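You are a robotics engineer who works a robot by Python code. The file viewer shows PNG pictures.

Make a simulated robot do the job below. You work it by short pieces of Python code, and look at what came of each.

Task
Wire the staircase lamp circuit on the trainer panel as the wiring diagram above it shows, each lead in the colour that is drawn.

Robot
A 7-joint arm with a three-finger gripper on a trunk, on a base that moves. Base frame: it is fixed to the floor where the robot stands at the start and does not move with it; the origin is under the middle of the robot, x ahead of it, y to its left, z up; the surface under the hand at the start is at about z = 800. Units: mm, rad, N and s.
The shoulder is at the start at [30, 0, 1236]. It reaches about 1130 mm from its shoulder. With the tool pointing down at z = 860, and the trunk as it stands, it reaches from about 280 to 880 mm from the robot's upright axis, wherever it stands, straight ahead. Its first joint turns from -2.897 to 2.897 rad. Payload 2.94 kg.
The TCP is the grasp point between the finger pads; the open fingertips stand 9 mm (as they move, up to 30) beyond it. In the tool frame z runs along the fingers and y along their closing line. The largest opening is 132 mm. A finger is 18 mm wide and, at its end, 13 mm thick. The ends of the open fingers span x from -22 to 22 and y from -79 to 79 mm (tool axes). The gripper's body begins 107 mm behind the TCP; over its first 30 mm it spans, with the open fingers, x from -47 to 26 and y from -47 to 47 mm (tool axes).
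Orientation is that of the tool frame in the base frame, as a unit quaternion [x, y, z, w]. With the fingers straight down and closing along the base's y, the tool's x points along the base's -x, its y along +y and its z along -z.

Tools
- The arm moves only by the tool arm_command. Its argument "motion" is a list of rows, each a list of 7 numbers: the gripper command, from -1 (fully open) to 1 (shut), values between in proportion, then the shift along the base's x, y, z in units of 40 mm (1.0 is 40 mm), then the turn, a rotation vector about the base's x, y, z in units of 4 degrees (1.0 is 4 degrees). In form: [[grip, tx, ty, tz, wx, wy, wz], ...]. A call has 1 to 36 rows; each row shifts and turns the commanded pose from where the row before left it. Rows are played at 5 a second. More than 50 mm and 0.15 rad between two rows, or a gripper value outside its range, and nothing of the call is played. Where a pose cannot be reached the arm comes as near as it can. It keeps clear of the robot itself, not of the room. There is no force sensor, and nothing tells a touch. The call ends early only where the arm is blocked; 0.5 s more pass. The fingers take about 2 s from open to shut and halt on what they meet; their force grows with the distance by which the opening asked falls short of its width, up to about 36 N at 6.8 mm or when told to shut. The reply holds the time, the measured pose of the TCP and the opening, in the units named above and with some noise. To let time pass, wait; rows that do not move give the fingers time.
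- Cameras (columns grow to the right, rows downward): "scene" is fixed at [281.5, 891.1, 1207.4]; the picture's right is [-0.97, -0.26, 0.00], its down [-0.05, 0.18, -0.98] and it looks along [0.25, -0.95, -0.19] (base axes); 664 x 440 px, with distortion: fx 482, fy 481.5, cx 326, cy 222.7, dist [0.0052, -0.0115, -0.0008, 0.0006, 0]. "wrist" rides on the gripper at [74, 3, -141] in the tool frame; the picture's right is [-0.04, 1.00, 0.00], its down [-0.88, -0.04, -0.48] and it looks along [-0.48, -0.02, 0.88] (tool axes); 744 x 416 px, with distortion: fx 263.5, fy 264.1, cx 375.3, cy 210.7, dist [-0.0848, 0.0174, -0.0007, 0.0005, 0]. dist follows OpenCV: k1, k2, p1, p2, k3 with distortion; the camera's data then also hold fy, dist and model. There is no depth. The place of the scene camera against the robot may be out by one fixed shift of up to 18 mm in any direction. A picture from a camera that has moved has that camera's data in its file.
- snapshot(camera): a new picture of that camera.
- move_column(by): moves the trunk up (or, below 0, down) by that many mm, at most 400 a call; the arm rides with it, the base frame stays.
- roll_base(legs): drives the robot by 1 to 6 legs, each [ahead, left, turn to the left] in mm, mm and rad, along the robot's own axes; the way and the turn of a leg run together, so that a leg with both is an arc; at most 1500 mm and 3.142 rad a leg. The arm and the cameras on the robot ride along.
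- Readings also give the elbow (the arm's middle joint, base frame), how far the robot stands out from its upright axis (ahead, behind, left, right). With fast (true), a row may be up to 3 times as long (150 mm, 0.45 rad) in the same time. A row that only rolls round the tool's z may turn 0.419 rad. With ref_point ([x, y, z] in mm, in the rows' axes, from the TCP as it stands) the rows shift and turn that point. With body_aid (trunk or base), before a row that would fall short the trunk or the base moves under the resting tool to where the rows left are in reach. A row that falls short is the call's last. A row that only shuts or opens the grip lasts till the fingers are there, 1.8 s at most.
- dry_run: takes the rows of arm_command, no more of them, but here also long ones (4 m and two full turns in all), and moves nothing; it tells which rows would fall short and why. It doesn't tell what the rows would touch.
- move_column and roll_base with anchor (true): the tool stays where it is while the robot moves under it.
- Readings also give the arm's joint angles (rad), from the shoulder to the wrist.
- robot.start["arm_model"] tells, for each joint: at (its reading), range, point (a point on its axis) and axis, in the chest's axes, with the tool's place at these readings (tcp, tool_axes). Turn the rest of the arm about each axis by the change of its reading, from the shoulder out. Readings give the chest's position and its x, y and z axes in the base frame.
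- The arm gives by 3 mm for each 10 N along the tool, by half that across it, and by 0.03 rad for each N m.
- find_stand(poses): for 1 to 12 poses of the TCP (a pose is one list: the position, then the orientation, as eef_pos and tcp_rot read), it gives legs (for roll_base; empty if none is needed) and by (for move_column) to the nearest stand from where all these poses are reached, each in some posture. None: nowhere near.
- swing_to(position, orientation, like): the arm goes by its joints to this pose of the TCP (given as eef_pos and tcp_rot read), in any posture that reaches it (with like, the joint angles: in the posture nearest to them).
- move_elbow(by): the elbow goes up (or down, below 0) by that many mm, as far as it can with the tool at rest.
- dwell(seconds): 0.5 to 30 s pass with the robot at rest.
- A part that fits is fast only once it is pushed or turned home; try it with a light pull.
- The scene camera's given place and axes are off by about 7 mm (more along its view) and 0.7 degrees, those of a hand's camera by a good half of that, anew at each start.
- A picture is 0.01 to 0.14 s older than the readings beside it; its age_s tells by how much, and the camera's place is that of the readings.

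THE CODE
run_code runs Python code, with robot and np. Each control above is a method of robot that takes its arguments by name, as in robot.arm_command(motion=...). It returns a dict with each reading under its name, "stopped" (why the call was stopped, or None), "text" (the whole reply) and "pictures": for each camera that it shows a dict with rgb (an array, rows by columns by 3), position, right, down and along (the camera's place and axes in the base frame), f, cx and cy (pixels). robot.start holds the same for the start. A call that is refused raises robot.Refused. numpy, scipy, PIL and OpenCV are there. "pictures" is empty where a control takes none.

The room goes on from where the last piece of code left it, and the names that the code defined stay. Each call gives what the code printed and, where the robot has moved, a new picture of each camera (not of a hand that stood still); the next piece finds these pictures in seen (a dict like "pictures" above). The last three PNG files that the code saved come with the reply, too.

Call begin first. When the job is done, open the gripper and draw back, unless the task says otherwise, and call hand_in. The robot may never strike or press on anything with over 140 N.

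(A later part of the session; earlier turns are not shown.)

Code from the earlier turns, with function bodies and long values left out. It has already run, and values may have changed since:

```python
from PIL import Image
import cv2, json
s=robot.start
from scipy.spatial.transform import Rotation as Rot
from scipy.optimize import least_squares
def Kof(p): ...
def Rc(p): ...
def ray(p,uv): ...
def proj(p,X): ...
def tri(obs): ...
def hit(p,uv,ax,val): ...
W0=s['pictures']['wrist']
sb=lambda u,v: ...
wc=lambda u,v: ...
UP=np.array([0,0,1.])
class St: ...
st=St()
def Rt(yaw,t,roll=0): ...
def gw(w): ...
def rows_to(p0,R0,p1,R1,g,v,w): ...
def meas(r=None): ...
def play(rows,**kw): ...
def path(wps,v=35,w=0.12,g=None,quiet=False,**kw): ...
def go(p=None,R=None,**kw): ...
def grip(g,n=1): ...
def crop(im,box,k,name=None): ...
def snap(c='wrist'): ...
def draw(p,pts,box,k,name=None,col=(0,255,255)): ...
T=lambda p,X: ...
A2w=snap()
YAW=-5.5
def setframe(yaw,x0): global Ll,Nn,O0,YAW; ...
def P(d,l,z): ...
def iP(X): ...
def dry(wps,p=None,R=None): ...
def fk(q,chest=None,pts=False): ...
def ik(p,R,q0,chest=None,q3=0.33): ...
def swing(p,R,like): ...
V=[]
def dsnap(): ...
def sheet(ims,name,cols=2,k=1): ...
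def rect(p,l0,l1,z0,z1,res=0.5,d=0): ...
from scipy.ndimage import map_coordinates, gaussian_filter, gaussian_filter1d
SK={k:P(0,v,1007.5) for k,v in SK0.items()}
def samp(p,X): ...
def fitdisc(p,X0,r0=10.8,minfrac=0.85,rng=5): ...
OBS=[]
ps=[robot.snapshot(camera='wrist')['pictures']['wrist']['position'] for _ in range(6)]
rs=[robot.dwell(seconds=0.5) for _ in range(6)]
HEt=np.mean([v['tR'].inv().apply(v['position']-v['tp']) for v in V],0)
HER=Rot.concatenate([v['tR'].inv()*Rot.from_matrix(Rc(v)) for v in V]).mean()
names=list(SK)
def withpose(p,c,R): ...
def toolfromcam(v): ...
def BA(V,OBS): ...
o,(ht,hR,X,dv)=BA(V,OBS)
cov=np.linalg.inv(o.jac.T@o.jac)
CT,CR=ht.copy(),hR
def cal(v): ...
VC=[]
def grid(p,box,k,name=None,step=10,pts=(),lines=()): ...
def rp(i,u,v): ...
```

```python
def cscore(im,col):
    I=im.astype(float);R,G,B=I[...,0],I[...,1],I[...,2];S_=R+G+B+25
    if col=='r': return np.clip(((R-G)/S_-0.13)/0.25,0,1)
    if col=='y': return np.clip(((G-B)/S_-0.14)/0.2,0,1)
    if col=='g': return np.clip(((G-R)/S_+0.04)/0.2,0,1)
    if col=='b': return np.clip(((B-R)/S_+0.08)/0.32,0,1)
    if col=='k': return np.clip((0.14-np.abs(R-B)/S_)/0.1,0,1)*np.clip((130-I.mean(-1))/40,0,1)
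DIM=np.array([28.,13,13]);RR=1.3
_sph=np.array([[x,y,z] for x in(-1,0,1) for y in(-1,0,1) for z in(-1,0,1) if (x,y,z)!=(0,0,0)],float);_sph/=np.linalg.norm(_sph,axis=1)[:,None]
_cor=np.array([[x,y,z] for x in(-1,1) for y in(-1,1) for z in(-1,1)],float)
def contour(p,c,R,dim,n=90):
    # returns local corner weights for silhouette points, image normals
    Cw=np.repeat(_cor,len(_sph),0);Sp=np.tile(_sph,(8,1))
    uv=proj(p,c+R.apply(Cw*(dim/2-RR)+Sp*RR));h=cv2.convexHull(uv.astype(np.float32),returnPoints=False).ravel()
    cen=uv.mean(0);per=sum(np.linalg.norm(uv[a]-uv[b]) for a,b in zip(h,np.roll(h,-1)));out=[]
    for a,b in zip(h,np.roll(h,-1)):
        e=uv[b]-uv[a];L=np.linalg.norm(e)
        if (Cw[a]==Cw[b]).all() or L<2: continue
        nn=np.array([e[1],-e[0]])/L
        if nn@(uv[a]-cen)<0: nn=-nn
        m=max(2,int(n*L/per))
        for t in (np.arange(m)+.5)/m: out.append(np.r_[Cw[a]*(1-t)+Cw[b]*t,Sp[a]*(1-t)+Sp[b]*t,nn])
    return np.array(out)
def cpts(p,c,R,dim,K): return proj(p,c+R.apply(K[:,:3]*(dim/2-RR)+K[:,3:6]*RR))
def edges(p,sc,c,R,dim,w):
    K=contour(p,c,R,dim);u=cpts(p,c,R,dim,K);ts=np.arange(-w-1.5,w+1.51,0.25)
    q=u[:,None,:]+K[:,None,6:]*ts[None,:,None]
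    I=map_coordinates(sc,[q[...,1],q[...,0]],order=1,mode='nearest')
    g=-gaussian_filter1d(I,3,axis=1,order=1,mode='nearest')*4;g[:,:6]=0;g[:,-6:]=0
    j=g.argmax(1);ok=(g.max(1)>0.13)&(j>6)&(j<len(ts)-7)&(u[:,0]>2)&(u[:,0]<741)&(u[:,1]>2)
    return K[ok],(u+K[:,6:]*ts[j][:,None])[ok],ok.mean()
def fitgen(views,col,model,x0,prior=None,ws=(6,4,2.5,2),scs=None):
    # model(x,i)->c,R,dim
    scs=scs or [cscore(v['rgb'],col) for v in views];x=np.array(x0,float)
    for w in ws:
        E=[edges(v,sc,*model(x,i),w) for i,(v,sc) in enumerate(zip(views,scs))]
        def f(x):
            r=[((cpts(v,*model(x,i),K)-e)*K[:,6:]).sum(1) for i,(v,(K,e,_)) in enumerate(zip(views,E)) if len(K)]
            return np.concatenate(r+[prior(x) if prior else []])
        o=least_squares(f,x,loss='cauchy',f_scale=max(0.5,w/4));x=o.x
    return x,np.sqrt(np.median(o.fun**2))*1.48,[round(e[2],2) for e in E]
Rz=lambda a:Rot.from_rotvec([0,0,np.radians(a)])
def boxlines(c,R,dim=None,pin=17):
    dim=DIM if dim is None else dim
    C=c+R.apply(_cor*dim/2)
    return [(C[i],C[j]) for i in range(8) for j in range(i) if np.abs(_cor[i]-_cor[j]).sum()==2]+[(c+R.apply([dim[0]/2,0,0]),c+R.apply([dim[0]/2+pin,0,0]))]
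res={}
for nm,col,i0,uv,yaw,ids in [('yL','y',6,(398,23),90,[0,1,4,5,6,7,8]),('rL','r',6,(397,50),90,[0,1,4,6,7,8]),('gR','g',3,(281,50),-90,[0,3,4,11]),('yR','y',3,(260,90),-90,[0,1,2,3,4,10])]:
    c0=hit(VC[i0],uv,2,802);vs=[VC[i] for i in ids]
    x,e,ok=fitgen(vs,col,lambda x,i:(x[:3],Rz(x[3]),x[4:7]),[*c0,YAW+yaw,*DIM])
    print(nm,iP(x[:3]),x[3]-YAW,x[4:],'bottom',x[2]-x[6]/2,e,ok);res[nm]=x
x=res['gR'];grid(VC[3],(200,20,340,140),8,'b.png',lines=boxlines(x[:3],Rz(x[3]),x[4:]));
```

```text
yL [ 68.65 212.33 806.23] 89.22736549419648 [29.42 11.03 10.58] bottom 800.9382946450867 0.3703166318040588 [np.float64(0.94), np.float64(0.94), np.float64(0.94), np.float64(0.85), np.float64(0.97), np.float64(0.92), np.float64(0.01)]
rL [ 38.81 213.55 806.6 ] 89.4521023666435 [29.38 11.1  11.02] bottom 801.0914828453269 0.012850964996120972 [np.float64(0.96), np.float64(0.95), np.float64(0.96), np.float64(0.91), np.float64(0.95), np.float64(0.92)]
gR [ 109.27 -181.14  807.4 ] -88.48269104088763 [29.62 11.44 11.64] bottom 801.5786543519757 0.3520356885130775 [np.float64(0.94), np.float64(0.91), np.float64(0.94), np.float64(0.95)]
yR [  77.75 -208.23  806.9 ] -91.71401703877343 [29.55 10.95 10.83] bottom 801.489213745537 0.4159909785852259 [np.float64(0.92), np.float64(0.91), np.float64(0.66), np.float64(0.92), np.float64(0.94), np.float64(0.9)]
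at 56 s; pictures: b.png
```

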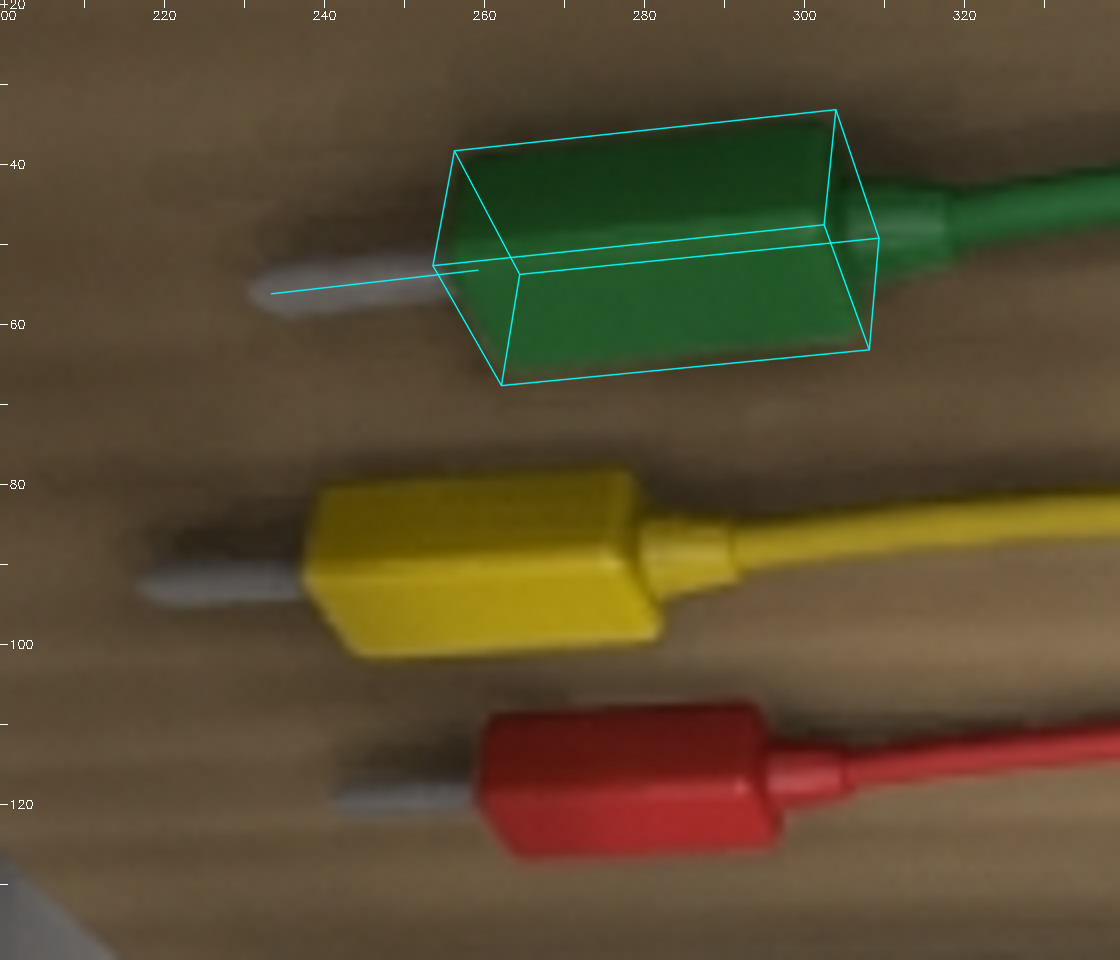

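```python
DIM=np.array([29.6,11.1,11.1]);ZT=801.2;ZP=ZT+5.5;PIN=18.
def polymask(ps):
    m=np.ones((416,744),np.uint8)
    for q in ps: cv2.fillPoly(m,[np.array(q,np.int32)],0)
    return m
BODY=[(130,416),(185,380),(250,362),(500,360),(520,340),(570,340),(610,416)]
MOPEN=polymask([BODY,[(138,290),(185,240),(220,212),(270,192),(282,225),(232,315),(250,385),(190,395)],[(478,165),(510,163),(580,205),(635,240),(640,275),(590,380),(530,350),(515,300),(472,235)]])
MSHUT=polymask([BODY,[(255,370),(303,255),(328,196),(345,178),(368,178),(366,270),(335,370)],[(383,158),(410,158),(450,225),(560,345),(540,375),(430,375),(390,295)]])
RES=.5;L0,L1,Z0,Z1=280,-280,1112,820
def rectm(p,m,box=(L0,L1,Z0,Z1)):
    ls=np.arange(box[0],box[1],-RES);zs=np.arange(box[2],box[3],-RES);Lg,Zg=np.meshgrid(ls,zs)
    X=(O0+Lg[...,None]*Ll+Zg[...,None]*UP).reshape(-1,3);c=(X-p['position'])@Rc(p)
    uv=proj(p,X).reshape(*Lg.shape,2).astype(np.float32)
    good=((c[:,2]>30)&(np.hypot(c[:,0],c[:,1])<1.9*c[:,2])).reshape(Lg.shape)
    return cv2.remap(p['rgb'],uv[...,0],uv[...,1],cv2.INTER_CUBIC),(cv2.remap(m,uv[...,0],uv[...,1],cv2.INTER_NEAREST)>0)&good,c[:,2].reshape(Lg.shape)
def pnp(v,X,uv,sig=0.25):
    R0=Rot.from_matrix(Rc(v))
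    def mk(x):
        q=withpose(v,v['position']+x[:3],Rot.from_rotvec(x[3:]/100)*R0)
        q['tR']=Rot.from_matrix(Rc(q))*CR.inv();q['tp']=q['position']-q['tR'].apply(CT);return q
    o=least_squares(lambda x:np.r_[((proj(mk(x),X)-uv)/sig).ravel(),x[:3]/1.5,x[3:]/0.4],np.zeros(6),loss='soft_l1')
    return mk(o.x),o
acc=0;ws=0
for i,v in enumerate(VC):
    ob=[q for q in OBS if q[0]==i]
    VC[i]=v=pnp(v,np.array([SK[q[1]] for q in ob]),np.array([q[2] for q in ob]),0.1)[0]
    im,m,dz=rectm(v,MOPEN);g=im.astype(np.float32)
    w=cv2.GaussianBlur(cv2.erode(m.astype(np.float32),np.ones((15,15))),(0,0),4)*m*(200/np.maximum(dz,50))**4
    Lg,Zg=np.meshgrid(np.arange(L0,L1,-RES),np.arange(Z0,Z1,-RES));cp=iP(v['position'])
    w=w*(cp[0]/np.sqrt(cp[0]**2+(Lg-cp[1])**2+(Zg-cp[2])**2))**6
    acc=acc+g*w[...,None];ws=ws+w
ORTHO=np.clip(acc/(ws[...,None]+1e-9),0,255).astype(np.uint8);Image.fromarray(ORTHO).save('a.png')
```

```text
at 56 s; pictures: a.png
```

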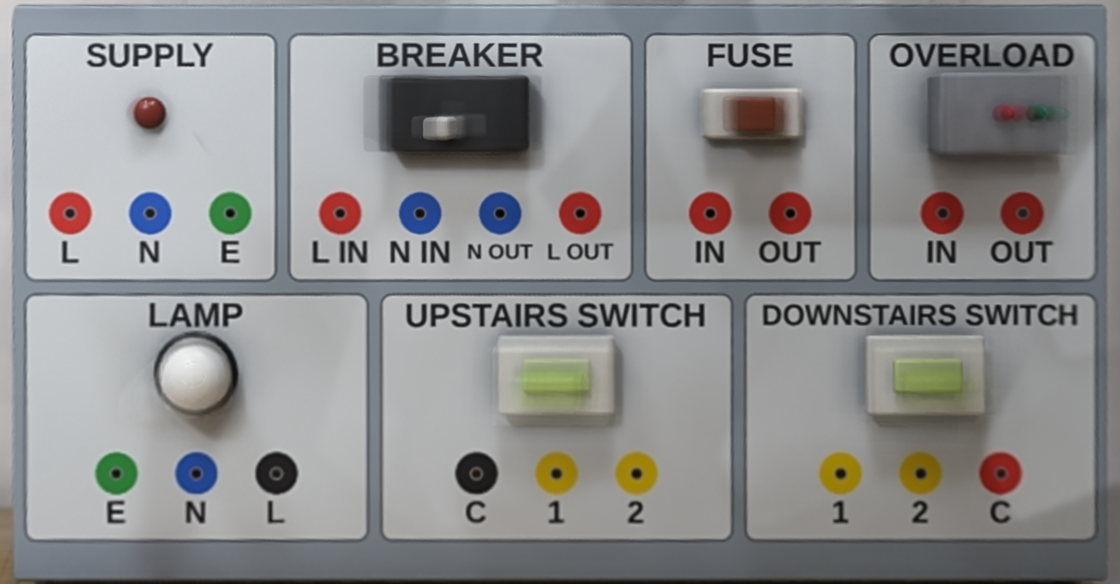

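```python
FE=[]
for k,X_ in SK.items():
    q=iP(X_);u=(L0-q[1])/RES;v=(Z0-q[2])/RES;FE+=[(round(u),round(v),26,25),(round(u),round(v)+39,20,15)]
FE+=[(u,54,22,15) for u in (108,150,192,398,440,480,522,728,772,910,955,1000,1050)]+[(u,315,22,14) for u in [170,222]+list(range(428,700,42))+list(range(785,1070,45))]
FE+=[(u,v,18,18) for u,v in [(283,38),(283,285),(375,292),(375,535),(638,38),(638,285),(738,292),(738,535),(862,38),(862,285),(34,38),(34,287),(34,535),(1086,287),(1086,535)]]
def feat(im): return cv2.GaussianBlur(np.log(im.astype(np.float32).min(-1)*.5+im.astype(np.float32).mean(-1)*.5+25),(0,0),1.2)
OF=feat(ORTHO)
def locate(v,sr=12,verb=True,thr=0.9):
    m=MOPEN if v['w']>90 else MSHUT if v['w']<30 else np.ones_like(MOPEN)
    v0=v;n=0
    for it,r in enumerate((sr,4)):
        im,mm,_=rectm(v,m);F=feat(im);Xs=[];us=[]
        for u,w_,a,b in FE:
            if u-a-r<0 or w_-b-r<0 or u+a+r+1>F.shape[1] or w_+b+r+1>F.shape[0]: continue
            if not mm[w_-b:w_+b+1,u-a:u+a+1].all(): continue
            c=cv2.matchTemplate(F[w_-b-r:w_+b+r+1,u-a-r:u+a+r+1],OF[w_-b:w_+b+1,u-a:u+a+1],cv2.TM_CCOEFF_NORMED)
            j,i=np.unravel_index(c.argmax(),c.shape)
            if c[j,i]<thr or min(i,j)==0 or max(i,j)==2*r: continue
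            di=.5*(c[j,i-1]-c[j,i+1])/(c[j,i-1]-2*c[j,i]+c[j,i+1]);dj=.5*(c[j-1,i]-c[j+1,i])/(c[j-1,i]-2*c[j,i]+c[j+1,i])
            Xs.append(P(0,L0-u*RES,Z0-w_*RES));us.append(proj(v,P(0,L0-(u+i-r+di)*RES,Z0-(w_+j-r+dj)*RES)))
        n=len(Xs)
        if n<4:
            if verb: print('locate: too few',n)
            v0=dict(v0);v0['n']=n;return v0
        v,o=pnp(v0,np.array(Xs),np.array(us),0.2)
    v['n']=n
    if verb: print('locate n',n,'rms px',(np.sqrt(np.mean(o.fun[:-6]**2))*.2).round(2),'shift',v['tp']-v0['tp'])
    return v
for i in (1,3,5): print(locate(cal(V[i]))['position']-VC[i]['position'])
# fingertip corner from the shut picture
pc=withpose(A2w,CT,CR)
print('pair corner',hit(pc,(385.8,162.3),0,22),'single corner',hit(pc,(363.5,181.8),0,9))
ZTIP=30.
def gpose(c,yaw,t,s0,h0,roll=0):
    R=Rt(yaw,t,roll);a=Rz(yaw).apply([1,0,0])
    tip=np.array([c[0],c[1],ZP])+(15-s0)*a+Rot.from_rotvec(a*np.radians(roll)).apply(UP)*(h0-5.5+22*np.sin(np.radians(t)))
    return tip-R.apply([0,0,ZTIP]),R
c9=hit(cal(dict(W0,tp=np.array(s['eef_pos']),tR=Rot.from_quat(s['tcp_rot']))),wc(675,89),2,ZP);print(iP(c9))
p,R=gpose(c9,YAW-90,20,15,50)
dry([(P(250,0,960),Rt(YAW,35)),(P(300,-100,960),Rt(YAW-90,30)),(p,R)])
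```

```text
locate n 60 rms px 0.06 shift [-0.49  0.09 -0.3 ]
[0.04 0.08 0.11]
locate n 32 rms px 0.04 shift [ 0.11  0.02 -0.09]
[ 0.06 -0.05  0.06]
locate n 47 rms px 0.06 shift [-0.19  0.55 -0.24]
[ 0.07  0.07 -0.22]
pair corner [22.    7.12 23.45] single corner [ 9.   -8.13 23.89]
[ 329.99 -232.63  806.7 ]
every row is in reach
at 56 s; pictures: scene, wrist
```

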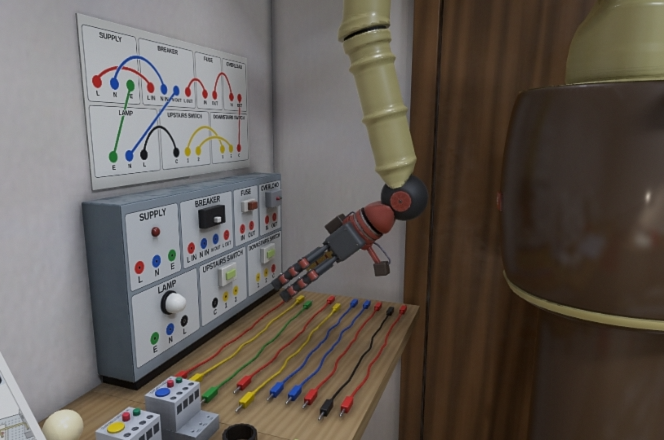

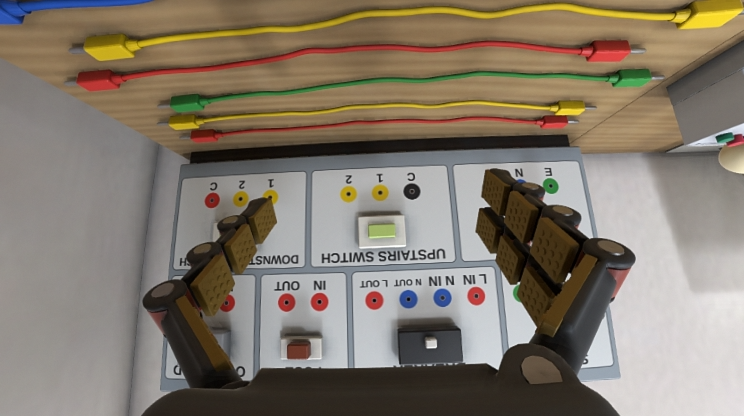

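```python
st.off=np.zeros(3)
grip(gw(20))
cg=res['gR'][:3];yg=res['gR'][3]
p,R=gpose(cg,yg,20,15,25)
path([(P(200,0,960),Rt(YAW,35)),(P(160,-100,930),Rt(YAW-90,25)),(p+[0,0,30],R),(p,R,10)])
def look(verb=True):
    st.r=robot.dwell(seconds=0.5);v=cal(snap());return locate(v,verb=verb)
v=look();print('tp-des',v['tp']-p,np.degrees((v['tR']*R.inv()).as_rotvec()))
def fittab(vs,col,c,yaw,ws=(6,4,2.5,2),**k):
    x,e,ok=fitgen(vs,col,lambda x,i:(np.r_[x[:2],ZP],Rz(x[2]),DIM),[c[0],c[1],yaw],ws=ws,**k);return np.r_[x[:2],ZP],x[2],round(e,2),ok
c,y,e,ok=fittab([v],'g',cg,yg);print(iP(c),y-YAW,e,ok)
grid(v,(310,100,450,240),7,'a.png',lines=boxlines(c,Rz(y),pin=PIN));
```

```text
grip 20.0
at [ 607.2 -159.3  864.3] err [ 0.93 -0.53  2.38] rot [0.22 0.15 0.14] w 20.0 q [0.117, 1.337, 0.127, 1.442, 2.112, -0.408, -0.625]
locate n 8 rms px 0.15 shift [ 0.97  0.32 -0.23]
tp-des [ 1.58 -0.16  1.55] [0.12 0.12 0.17]
[ 109.63 -181.85  806.7 ] -89.37621595556169 0.8 [np.float64(0.9)]
at 64 s; pictures: scene, wrist, a.png
```

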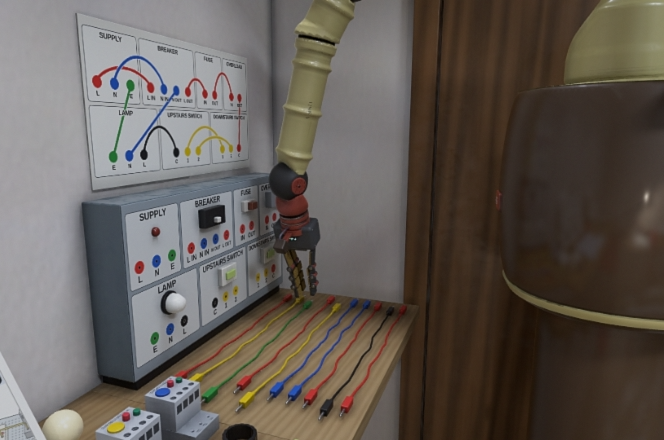

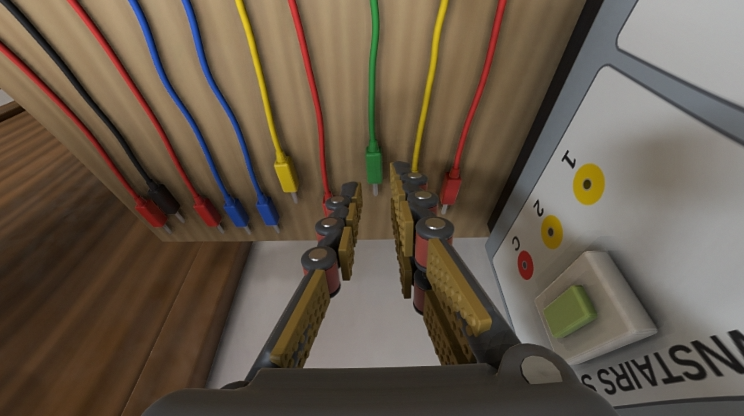

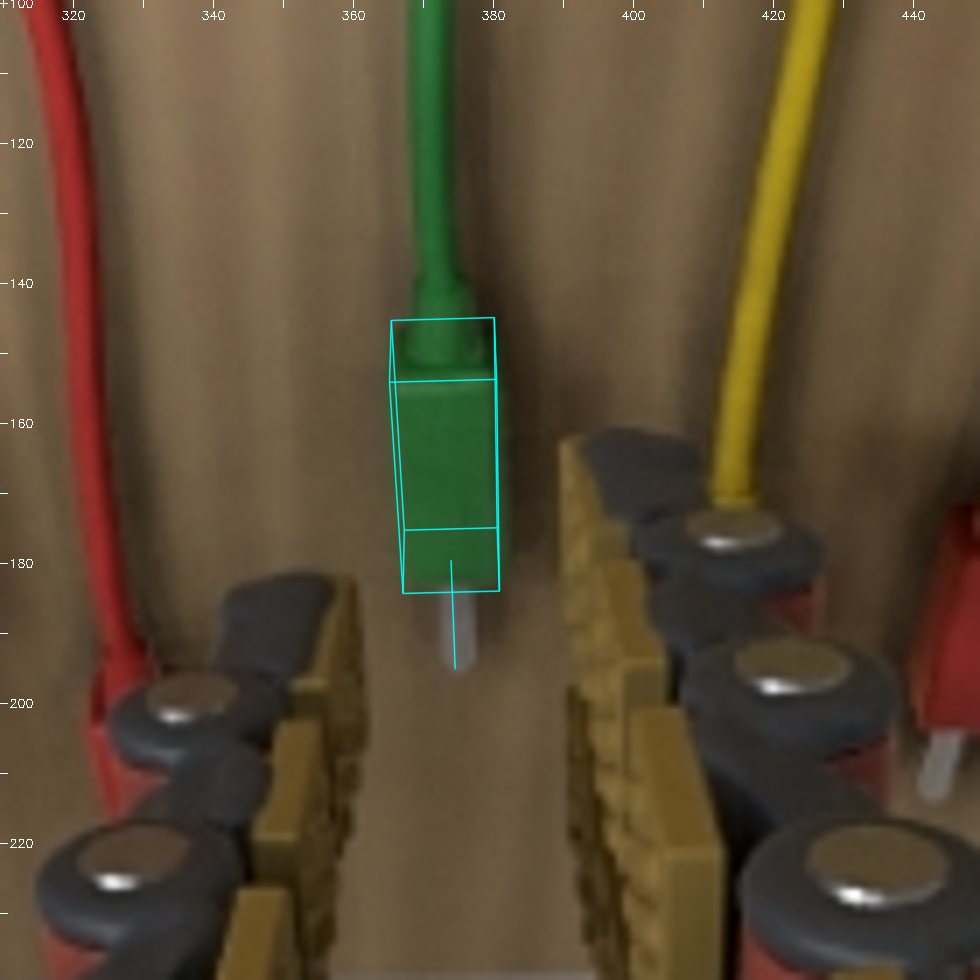

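```python
def shift(d,v=10,quiet=True): return go(st.p+np.array(d,float),None,v=v,quiet=quiet)
def fix(v,p,R=None,gain=1.):
    # correct the commanded pose by the seen error
    e=p-v['tp'];Rn=st.R if R is None else (R*v['tR'].inv())*st.R
    go(st.p+gain*e,Rn,v=10,quiet=True);return e
p4,R=gpose(c,y,20,15,4)
fix(v,p4+[0,0,12],R);v=look();print(v['tp']-p4);fix(v,p4);LOG=[]
for i in range(9):
    v=look(False);LOG.append(v);f=fitdisc(withpose(v,LOG[0]['position'],Rot.from_matrix(Rc(LOG[0]))),SK['d1']+[0,0,i*.8],rng=5,minfrac=.6)
    print(i,'cmd',st.p[2].round(2),'read',st.r['eef_pos'],'vis',(v['tp']-p4),v['n'],np.degrees((v['tR']*R.inv()).as_rotvec()),None if f is None else f[0])
    if i>=2 and LOG[0]['tp'][2]-v['tp'][2]<i-1.6: break
    if i<8: shift([0,0,-1])
grid(v,(310,120,450,260),7,'a.png',lines=boxlines(c,Rz(y),pin=PIN));
```

```text
locate n 8 rms px 0.12 shift [1.51 0.56 0.16]
[-0.7   0.39 12.56]
0 cmd 838.8 read [604.8, -161.0, 840.8] vis [-0.54 -1.19  0.3 ] 7 [-0.28 -0.09 -0.21] [621.57 210.75]
1 cmd 837.8 read [605.0, -160.6, 838.4] vis [-0.45 -0.78 -2.3 ] 7 [-0.32 -0.1  -0.25] [624.44 215.63]
2 cmd 836.8 read [605.1, -161.8, 837.2] vis [-0.02 -1.36 -3.81] 7 [-0.3  -0.08 -0.23] [626.31 217.72]
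3 cmd 835.8 read [606.3, -161.1, 835.6] vis [ 0.39 -0.49 -4.59] 7 [-0.33 -0.11 -0.24] [625.33 220.27]
4 cmd 834.8 read [605.4, -160.2, 834.0] vis [-0.02 -0.87 -5.9 ] 7 [-0.33 -0.1  -0.26] [628.66 221.99]
5 cmd 833.8 read [605.4, -160.2, 834.0] vis [-0.02 -0.86 -5.91] 7 [-0.33 -0.1  -0.26] [628.67 222.  ]
6 cmd 832.8 read [605.6, -160.2, 833.8] vis [ 0.19 -0.94 -6.14] 7 [-0.29 -0.27 -0.23] [628.4  221.77]
7 cmd 831.8 read [606.8, -161.3, 836.1] vis [ 0.71 -1.07 -6.27] 7 [-0.25 -0.34 -0.19] [627.45 221.73]
8 cmd 830.8 read [606.8, -161.2, 836.0] vis [ 0.59 -1.02 -6.28] 7 [-0.29 -0.4  -0.25] [627.66 221.51]
at 75 s; pictures: scene, wrist, a.png
```

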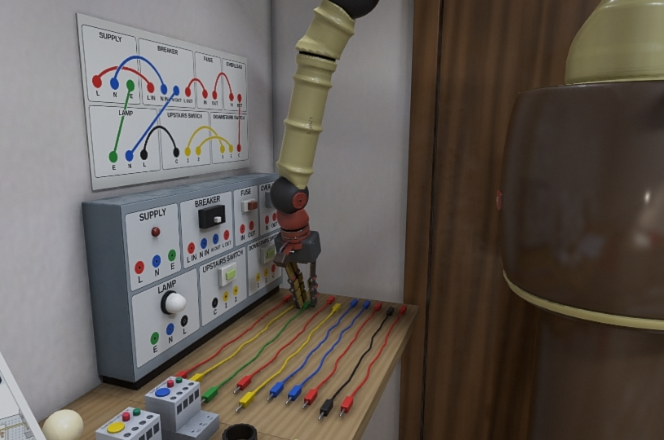

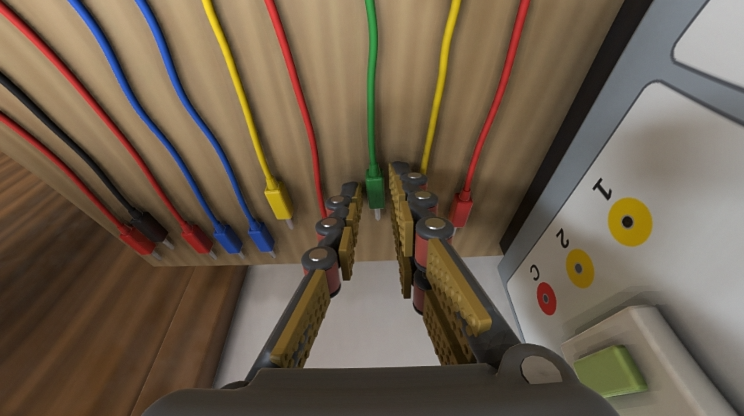

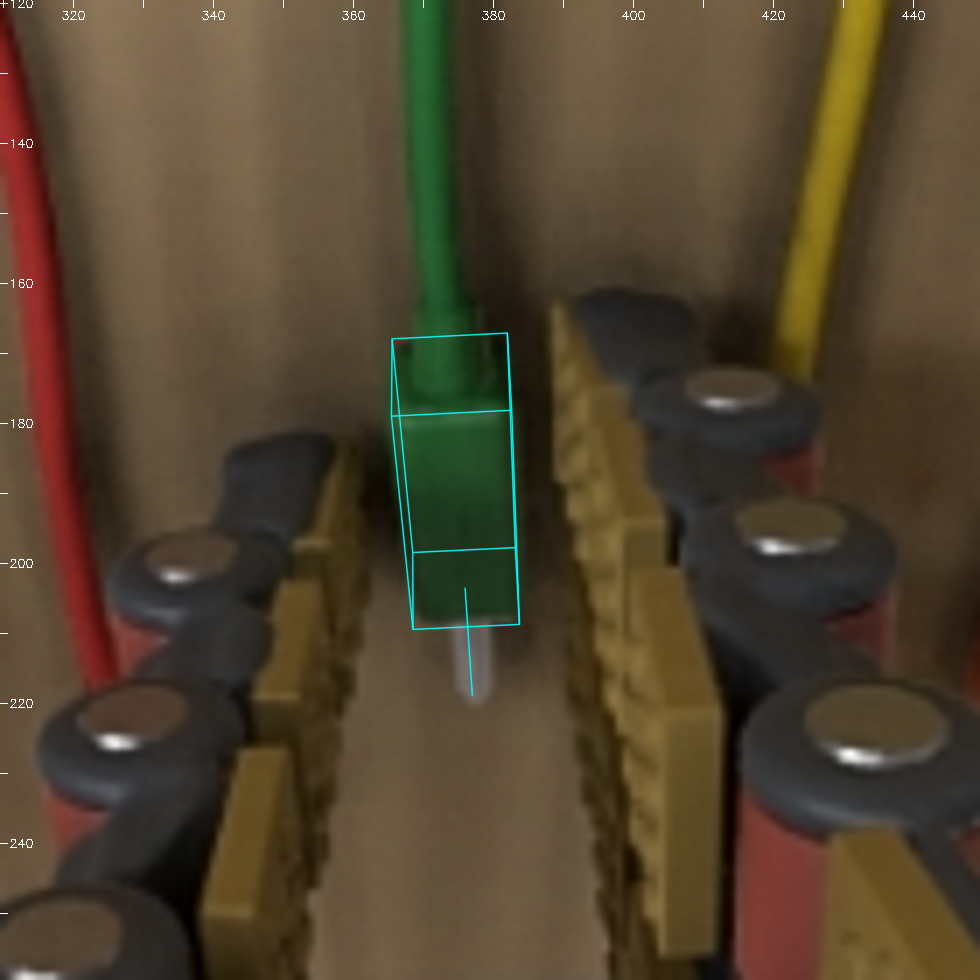

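```python
ZTIP=28.
shift([0,0,4.8]);v=look();print(v['tp']-p4)
grip(1,2);v1=look();print(v1['tp']-p4)
shift([0,0,30],v=8);v2=look();print(st.r['grip_width'])
def intool(v): return withpose(v,CT,CR)
ct=v['tR'].inv().apply(c-v['tp']);Rtl=v['tR'].inv()*Rz(y);print(ct,Rtl.apply([1,0,0]))
sheet([grid(intool(q),(335,145,415,235),7,lines=boxlines(ct,Rtl,pin=PIN)) for q in (v1,v2)],'a.png')
sc=snap('scene');grid(sc,(270,250,350,330),10,'b.png');
```

```text
locate n 7 rms px 0.16 shift [1.65 0.33 0.16]
[-0.07 -1.16 -5.74]
grip 12.0
locate n 7 rms px 0.15 shift [ 1.2  -0.19  0.02]
[ 0.23 -0.31 -5.39]
locate n 10 rms px 0.18 shift [0.88 0.67 0.67]
12.0
[ 1.35 -0.06 29.86] [-0.94  0.    0.35]
at 80 s; pictures: scene, wrist, a.png, b.png
```

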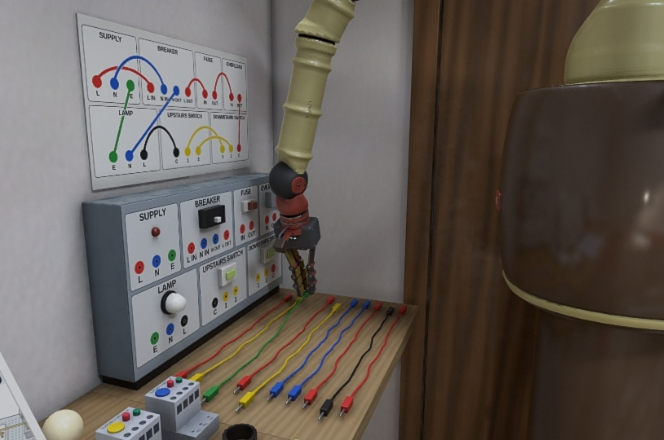

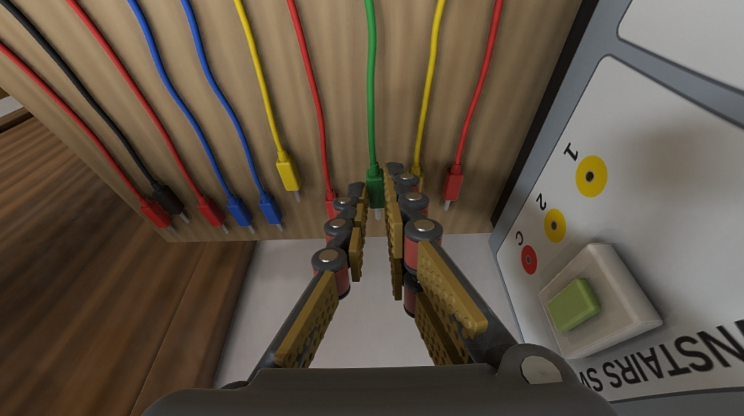

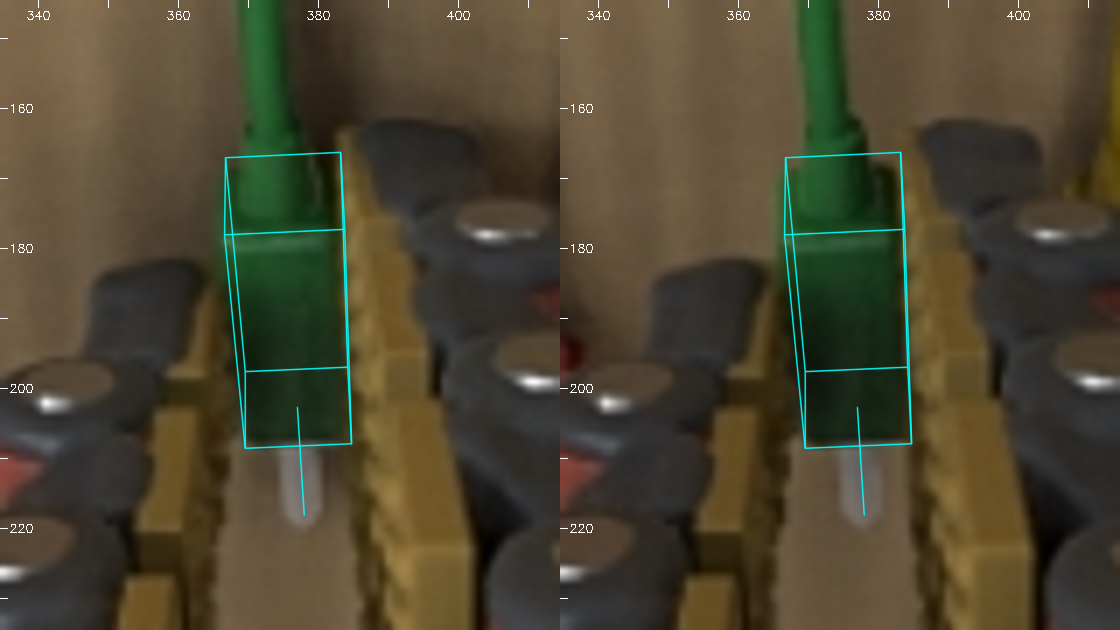

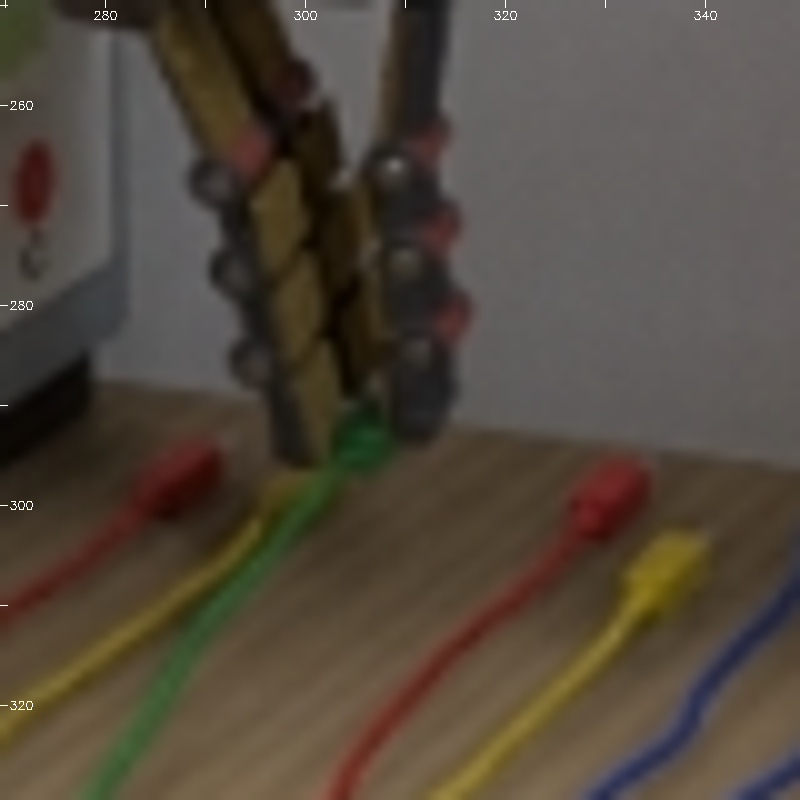

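```python
print('wall',iP(hit(v2,np.array([(170,242),(250,238),(480,233)]),2,ZT)))
shift([0,0,-29.6],v=8);grip(gw(20),2);shift([0,0,40],v=10)
DIM=np.array([30.,12,12]);ZT=801.0;ZP=807.0
def gpose(c,yaw,t,s0,h0,roll=0):
    R=Rt(yaw,t,roll);a=Rz(yaw).apply([1,0,0])
    tip=np.array([c[0],c[1],ZP])+(15-s0)*a+Rot.from_rotvec(a*np.radians(roll)).apply(UP)*(h0-6+22*np.sin(np.radians(t)))
    return tip-R.apply([0,0,ZTIP]),R
def bx(x0,x1,y0,y1,z0,z1,st_=4):
    g=lambda a,b:np.linspace(a,b,max(2,int(abs(b-a)/st_)+1))
    A=np.stack(np.meshgrid(g(x0,x1),g(y0,y1),g(z0,z1),indexing='ij'),-1);m=np.ones(A.shape[:3],bool);m[1:-1,1:-1,1:-1]=0
    return A[m]
def handpts(w):
    h=w/2;H={}
    for n,x0,x1,sg in (('front',-22,-4,1),('rear',4,22,1),('single',-9,9,-1)):
        a=[bx(x0,x1,h,h+8,22,28),bx(x0,x1,h,h+13.5,6,23),bx(x0-1.5,x1+1.5,h,h+19.5,-62,6)]
        b=bx(x0,x1,0,12,-107,-62);b[:,1]+=h+8+(30-h-8)*(-62-b[:,2])/45;a.append(b)
        H[n]=np.vstack(a)*[1,sg,1]
    H['body']=np.vstack([bx(-26,26,-50,50,-172,-107,6),bx(-47,-26,-18,18,-152,-110,5)])
    H['cam']=np.vstack([bx(62,98,-14,20,-170,-134,6),bx(26,70,-6,6,-160,-148,6)])
    th=np.linspace(0,6.28,24);H['wrist']=np.array([[r*np.cos(a),r*np.sin(a),z] for a in th for z,r in [(z,38) for z in range(-230,-170,10)]+[(z,45) for z in range(-310,-230,10)]])
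    return H
ENV=dict(face=(-95,0,-274,274,801,1109),table=(-95,362,-300,900,760,801),wall=(-100,420,-400,-297,700,2000),back=(-200,-90,-400,900,700,2000),
 swU=(0,11,-26,30,907,944),rkU=(0,16,-15,19,916,935),swD=(0,11,-208,-152,907,944),rkD=(0,16,-197,-163,916,935),brk=(0,14,14,86,1037,1074),hdl=(0,22,43,57,1043,1056),
 fuseb=(0,11,-119,-71,1043,1068),fuse=(0,21,-109,-81,1046,1065),ovl=(0,21,-237,-185,1037,1074),pilot=(0,11,196,214,1047,1065))
PLUGGED={}
def envd(Q):
    D={}
    E=dict(ENV);E.update({'p_'+k:(0,40,iP(SK[k])[1]-7.5,iP(SK[k])[1]+7.5,SK[k][2]-7.5,SK[k][2]+7.5) for k in PLUGGED})
    for k,b in E.items():
        b=np.array(b,float).reshape(3,2);e=np.abs(Q-b.mean(1))-(b[:,1]-b[:,0])/2
        D[k]=(np.linalg.norm(np.maximum(e,0),axis=1)+np.minimum(e.max(1),0)).min()
    D['lamp']=min((np.linalg.norm(Q-[24,182,926],axis=1)-17).min(),np.hypot(np.maximum(np.hypot(Q[:,1]-182,Q[:,2]-926)-21,0),np.maximum(Q[:,0]-10,0)).min())
    return D
def clear(p,R,w=12,n=4,skip=()):
    o=[]
    for k,Hp in handpts(w).items():
        for e,d in envd(iP(p+R.apply(Hp))).items():
            if e not in skip and (k,e) not in skip:o.append((round(float(d),1),k,e))
    return sorted(o)[:n]
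# nominal hold: plug centre and axis in the tool frame
T0=20
def nominal(t=20,s0=15,h0=0):
    p,R=gpose([0,0,0],0,t,s0,h0);return R.inv().apply(np.array([0,0,ZP])-p),R.inv()
def ipose(k,gap,phi,ct,Rtl,dl=0,dz=0):
    # gap: pin tip to panel face (negative = inside); phi>0: hand to the left
    Rp=Rot.from_rotvec(-Nn*np.radians(phi))*Rz(YAW);R=Rp*Rtl.inv()
    return SK[k]-Nn*(gap+PIN+15)+Ll*dl+UP*dz-R.apply(ct),R
ctn,Rn=nominal();print(ctn)
for k in SK:
    print(k,[(ph,)+clear(*ipose(k,-10,ph,ctn,Rn),18,1,skip=[('front','face')])[0] for ph in (-30,0,20,45,70)])
```

```text
wall [[ 354.42 -288.35  801.2 ]
 [ 253.05 -284.01  801.2 ]
 [  -2.4  -288.34  801.2 ]]
grip 20.3
[ 0.52  0.   29.43]
sL [(-30, 12.0, 'front', 'pilot'), (0, 14.5, 'single', 'face'), (20, 14.5, 'single', 'face'), (45, 14.5, 'single', 'face'), (70, 14.5, 'single', 'face')]
sN [(-30, -1.2, 'front', 'pilot'), (0, 1.6, 'front', 'pilot'), (20, 12.7, 'single', 'pilot'), (45, 10.1, 'single', 'pilot'), (70, 12.6, 'single', 'pilot')]
sE [(-30, 14.5, 'single', 'face'), (0, 2.8, 'front', 'pilot'), (20, 4.4, 'front', 'pilot'), (45, 9.8, 'front', 'pilot'), (70, 14.5, 'single', 'face')]
bLin [(-30, 5.4, 'front', 'brk'), (0, 8.2, 'single', 'brk'), (20, 9.1, 'single', 'brk'), (45, 14.5, 'single', 'face'), (70, 14.5, 'single', 'face')]
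bNin [(-30, -5.6, 'front', 'brk'), (0, -2.8, 'front', 'brk'), (20, 0.0, 'single', 'hdl'), (45, 6.1, 'single', 'brk'), (70, 6.7, 'single', 'brk')]
bNout [(-30, -5.6, 'front', 'brk'), (0, -5.1, 'front', 'hdl'), (20, -2.1, 'front', 'hdl'), (45, 2.7, 'front', 'brk'), (70, 0.5, 'single', 'hdl')]
bLout [(-30, 13.1, 'front', 'brk'), (0, -2.8, 'front', 'brk'), (20, -1.5, 'front', 'brk'), (45, 0.1, 'front', 'hdl'), (70, 9.0, 'single', 'brk')]
fIn [(-30, -5.7, 'front', 'fuse'), (0, 5.0, 'single', 'fuse'), (20, 2.4, 'single', 'fuse'), (45, 4.7, 'single', 'fuse'), (70, 7.4, 'body', 'hdl')]
fOut [(-30, -16.8, 'wrist', 'wall'), (0, -5.7, 'front', 'fuse'), (20, -4.3, 'front', 'fuse'), (45, 2.4, 'single', 'fuse'), (70, 3.3, 'single', 'fuse')]
oIn [(-30, -51.4, 'wrist', 'wall'), (0, 2.1, 'single', 'ovl'), (20, -0.3, 'single', 'ovl'), (45, -0.3, 'single', 'ovl'), (70, 5.1, 'single', 'ovl')]
oOut [(-30, -51.5, 'body', 'wall'), (0, -8.5, 'front', 'ovl'), (20, -7.1, 'front', 'ovl'), (45, -0.3, 'single', 'ovl'), (70, -0.3, 'single', 'ovl')]
lE [(-30, -7.2, 'single', 'lamp'), (0, -4.4, 'single', 'lamp'), (20, 9.2, 'single', 'lamp'), (45, 14.5, 'single', 'face'), (70, 14.5, 'single', 'face')]
lN [(-30, -12.9, 'front', 'lamp'), (0, -8.1, 'front', 'lamp'), (20, -12.2, 'single', 'lamp'), (45, -9.7, 'single', 'lamp'), (70, 3.1, 'single', 'lamp')]
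lL [(-30, 11.1, 'front', 'lamp'), (0, -5.4, 'front', 'lamp'), (20, -12.3, 'front', 'lamp'), (45, -6.9, 'single', 'lamp'), (70, -8.4, 'single', 'lamp')]
uC [(-30, 0.8, 'front', 'swU'), (0, 9.4, 'single', 'rkU'), (20, 9.1, 'single', 'rkU'), (45, 7.8, 'body', 'lamp'), (70, -13.7, 'body', 'lamp')]
u1 [(-30, -4.8, 'front', 'rkU'), (0, -2.1, 'front', 'rkU'), (20, 0.2, 'front', 'swU'), (45, 5.1, 'single', 'rkU'), (70, -1.6, 'body', 'lamp')]
u2 [(-30, 2.3, 'front', 'swU'), (0, -2.1, 'front', 'rkU'), (20, -0.7, 'front', 'rkU'), (45, 5.0, 'front', 'rkU'), (70, 7.9, 'single', 'rkU')]
d1 [(-30, -42.0, 'wrist', 'wall'), (0, 9.4, 'single', 'rkD'), (20, 9.2, 'single', 'rkD'), (45, 10.6, 'single', 'swD'), (70, 10.0, 'body', 'rkU')]
d2 [(-30, -51.3, 'wrist', 'wall'), (0, -2.1, 'front', 'rkD'), (20, 0.2, 'front', 'swD'), (45, 5.1, 'single', 'rkD'), (70, 6.7, 'single', 'rkD')]
dC [(-30, -51.5, 'wrist', 'wall'), (0, -2.1, 'front', 'rkD'), (20, -0.7, 'front', 'rkD'), (45, 5.0, 'front', 'rkD'), (70, 7.9, 'single', 'rkD')]
at 84 s; pictures: scene, wrist
```

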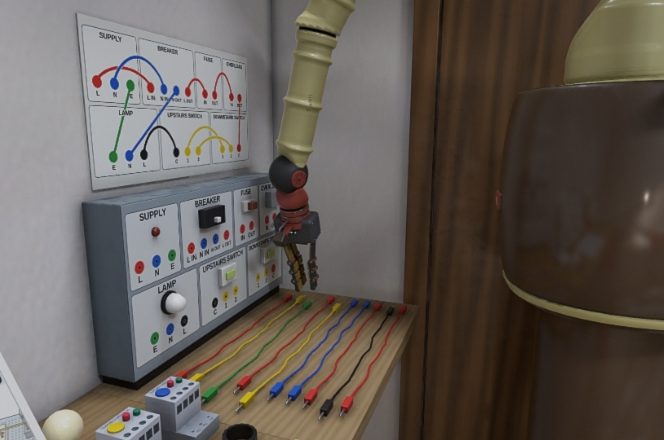

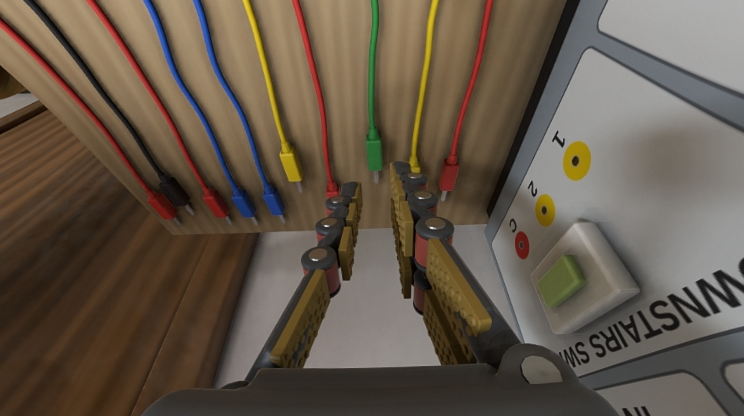

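```python
ENV['wall']=(-100,420,-400,-285,700,2000)
v=look()
c,y,e,ok=fittab([v],'r',hit(v,(449,176),2,ZP),YAW-90);print(iP(c),y-YAW,e,ok)
c2,y2,e,ok=fittab([VC[i] for i in (0,1,2,3,4,10)],'r',c,y);print(iP(c2),y2-YAW,e,ok)
for ro in (0,8,10,12,15):
    p,R=gpose(c2,y2,20,15,0,ro);print(ro,clear(p,R,20,6))
p,R=ipose('dC',-10,45,ctn,Rn);print(clear(p,R,18,6),ik(p,R,[.2,1.2,.3,1.5,1,-.8,-.5]))
p,R=ipose('oOut',-10,80,ctn,Rn);print(clear(p,R,18,6),ik(p,R,[.2,1.2,.3,1.5,1,-.8,-.5]))
p,R=ipose('lL',-10,-25,ctn,Rn);print(clear(p,R,18,6),ik(p,R,[.2,1.2,.3,1.5,-1,-.8,-.5]))
p,R=ipose('lN',-10,75,ctn,Rn);print(clear(p,R,18,6),ik(p,R,[.2,1.2,.3,1.5,1,-.8,-.5]))
```

```text
locate n 10 rms px 0.18 shift [1.58 1.09 0.37]
[  45.33 -206.04  807.  ] -88.14726861876257 0.69 [np.float64(0.9)]
[  44.96 -207.26  807.  ] -87.96196669935814 0.76 [np.float64(0.97), np.float64(0.95), np.float64(0.94), np.float64(0.94), np.float64(0.96), np.float64(0.94)]
0 [(-7.8, 'front', 'rkD'), (-7.3, 'wrist', 'fuse'), (-5.5, 'front', 'swD'), (-5.2, 'rear', 'swD'), (-4.5, 'wrist', 'fuseb'), (-4.2, 'body', 'face')]
8 [(1.5, 'rear', 'table'), (2.0, 'single', 'table'), (3.9, 'body', 'swD'), (6.8, 'body', 'rkD'), (7.8, 'front', 'rkD'), (8.6, 'rear', 'rkD')]
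10 [(1.3, 'single', 'table'), (1.8, 'rear', 'table'), (8.5, 'body', 'rkD'), (8.5, 'body', 'swD'), (10.6, 'front', 'table'), (12.4, 'front', 'rkD')]
12 [(0.7, 'single', 'table'), (2.2, 'rear', 'table'), (10.9, 'front', 'table'), (11.9, 'body', 'rkD'), (13.2, 'body', 'swD'), (16.8, 'front', 'rkD')]
15 [(-0.2, 'single', 'table'), (2.8, 'rear', 'table'), (11.4, 'front', 'table'), (18.1, 'body', 'rkD'), (20.2, 'body', 'swD'), (21.2, 'rear', 'face')]
[(2.3, 'front', 'face'), (5.0, 'front', 'rkD'), (5.3, 'front', 'swD'), (10.8, 'single', 'swD'), (11.0, 'single', 'rkD'), (14.5, 'single', 'face')] (array([ 0.02,  1.34,  0.33,  1.24,  1.39, -0.78, -1.55]), np.float64(1.826810676837258e-09))
[(-0.3, 'single', 'ovl'), (2.3, 'front', 'face'), (5.0, 'body', 'fuse'), (14.5, 'single', 'face'), (15.0, 'body', 'fuseb'), (26.0, 'body', 'face')] (array([-0.1 ,  1.39,  0.33,  1.16,  1.47, -1.37, -1.77]), np.float64(1.7662488032001765e-09))
[(2.3, 'front', 'face'), (8.2, 'front', 'lamp'), (14.1, 'rear', 'lamp'), (14.5, 'single', 'face'), (17.6, 'body', 'hdl'), (19.1, 'body', 'brk')] (array([-0.06,  1.22,  0.33,  1.34, -1.08, -0.39,  1.37]), np.float64(1.3226391643392724e-10))
[(2.3, 'front', 'face'), (5.9, 'single', 'lamp'), (14.5, 'single', 'face'), (26.8, 'rear', 'face'), (36.7, 'front', 'lamp'), (41.1, 'rear', 'lamp')] (array([-0.65,  2.06, -0.04,  0.28,  2.  , -1.56, -2.24]), np.float64(54.58076127918204))
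at 84 s; pictures: scene, wrist
```

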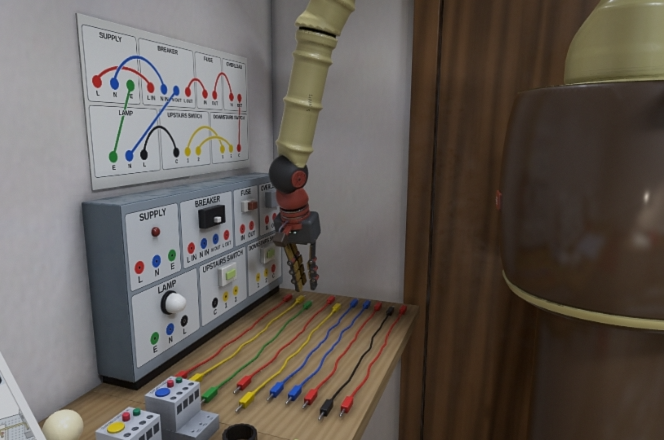

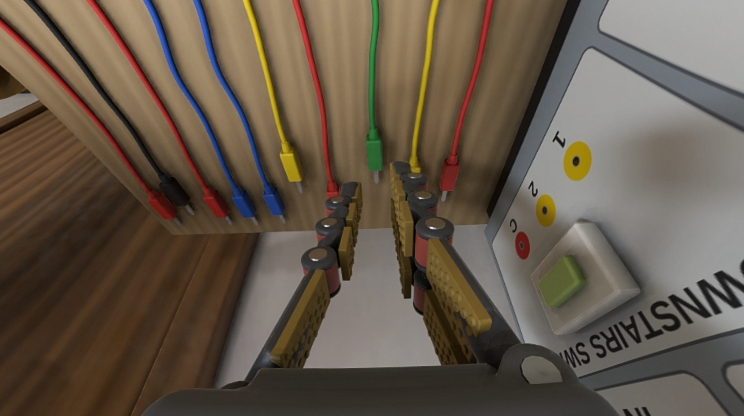

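```python
def rolled_up(R): 
    a=R.apply([-np.cos(np.radians(T0)),0,np.sin(np.radians(T0))]);return np.cross(a,R.apply([0,1,0]))
c,y=c2,y2
p,R=gpose(c,y,20,15,0,11);u_=rolled_up(R);print(u_)
for h in (40,20,8):print(clear(p+u_*h,R,20,2))
path([(p+u_*45,R,15),(p+u_*22,R,8)])
v=look();e=fix(v,p+u_*14,R);v=look();print(v['tp']-(p+u_*14),np.degrees((v['tR']*R.inv()).as_rotvec()))
c1,y1,e,ok=fittab([v],'r',c,y);print(iP(c1),y1-YAW,e,ok)
grid(v,(320,130,430,230),7,'a.png',lines=boxlines(c1,Rz(y1),pin=PIN));
```

```text
[-0.19  0.01  0.98]
[(20.1, 'front', 'rkD'), (20.7, 'rear', 'rkD')]
[(19.2, 'rear', 'rkD'), (19.8, 'front', 'rkD')]
[(8.9, 'single', 'table'), (9.9, 'rear', 'table')]
at [ 657.3 -191.8  857.2] err [-0.64 -0.43  1.28] rot [-0.01  0.19  0.05] w 20.3 q [0.166, 1.299, 0.271, 1.307, 1.676, -0.33, -0.216]
locate n 4 rms px 0.11 shift [ 0.82  0.34 -0.17]
locate: too few 3
[-1.61  1.05 -1.44] [ 0.17  0.19 -0.26]
[  46.49 -205.99  807.  ] -86.50493400579211 1.18 [np.float64(0.8)]
at 89 s; pictures: scene, wrist, a.png
```

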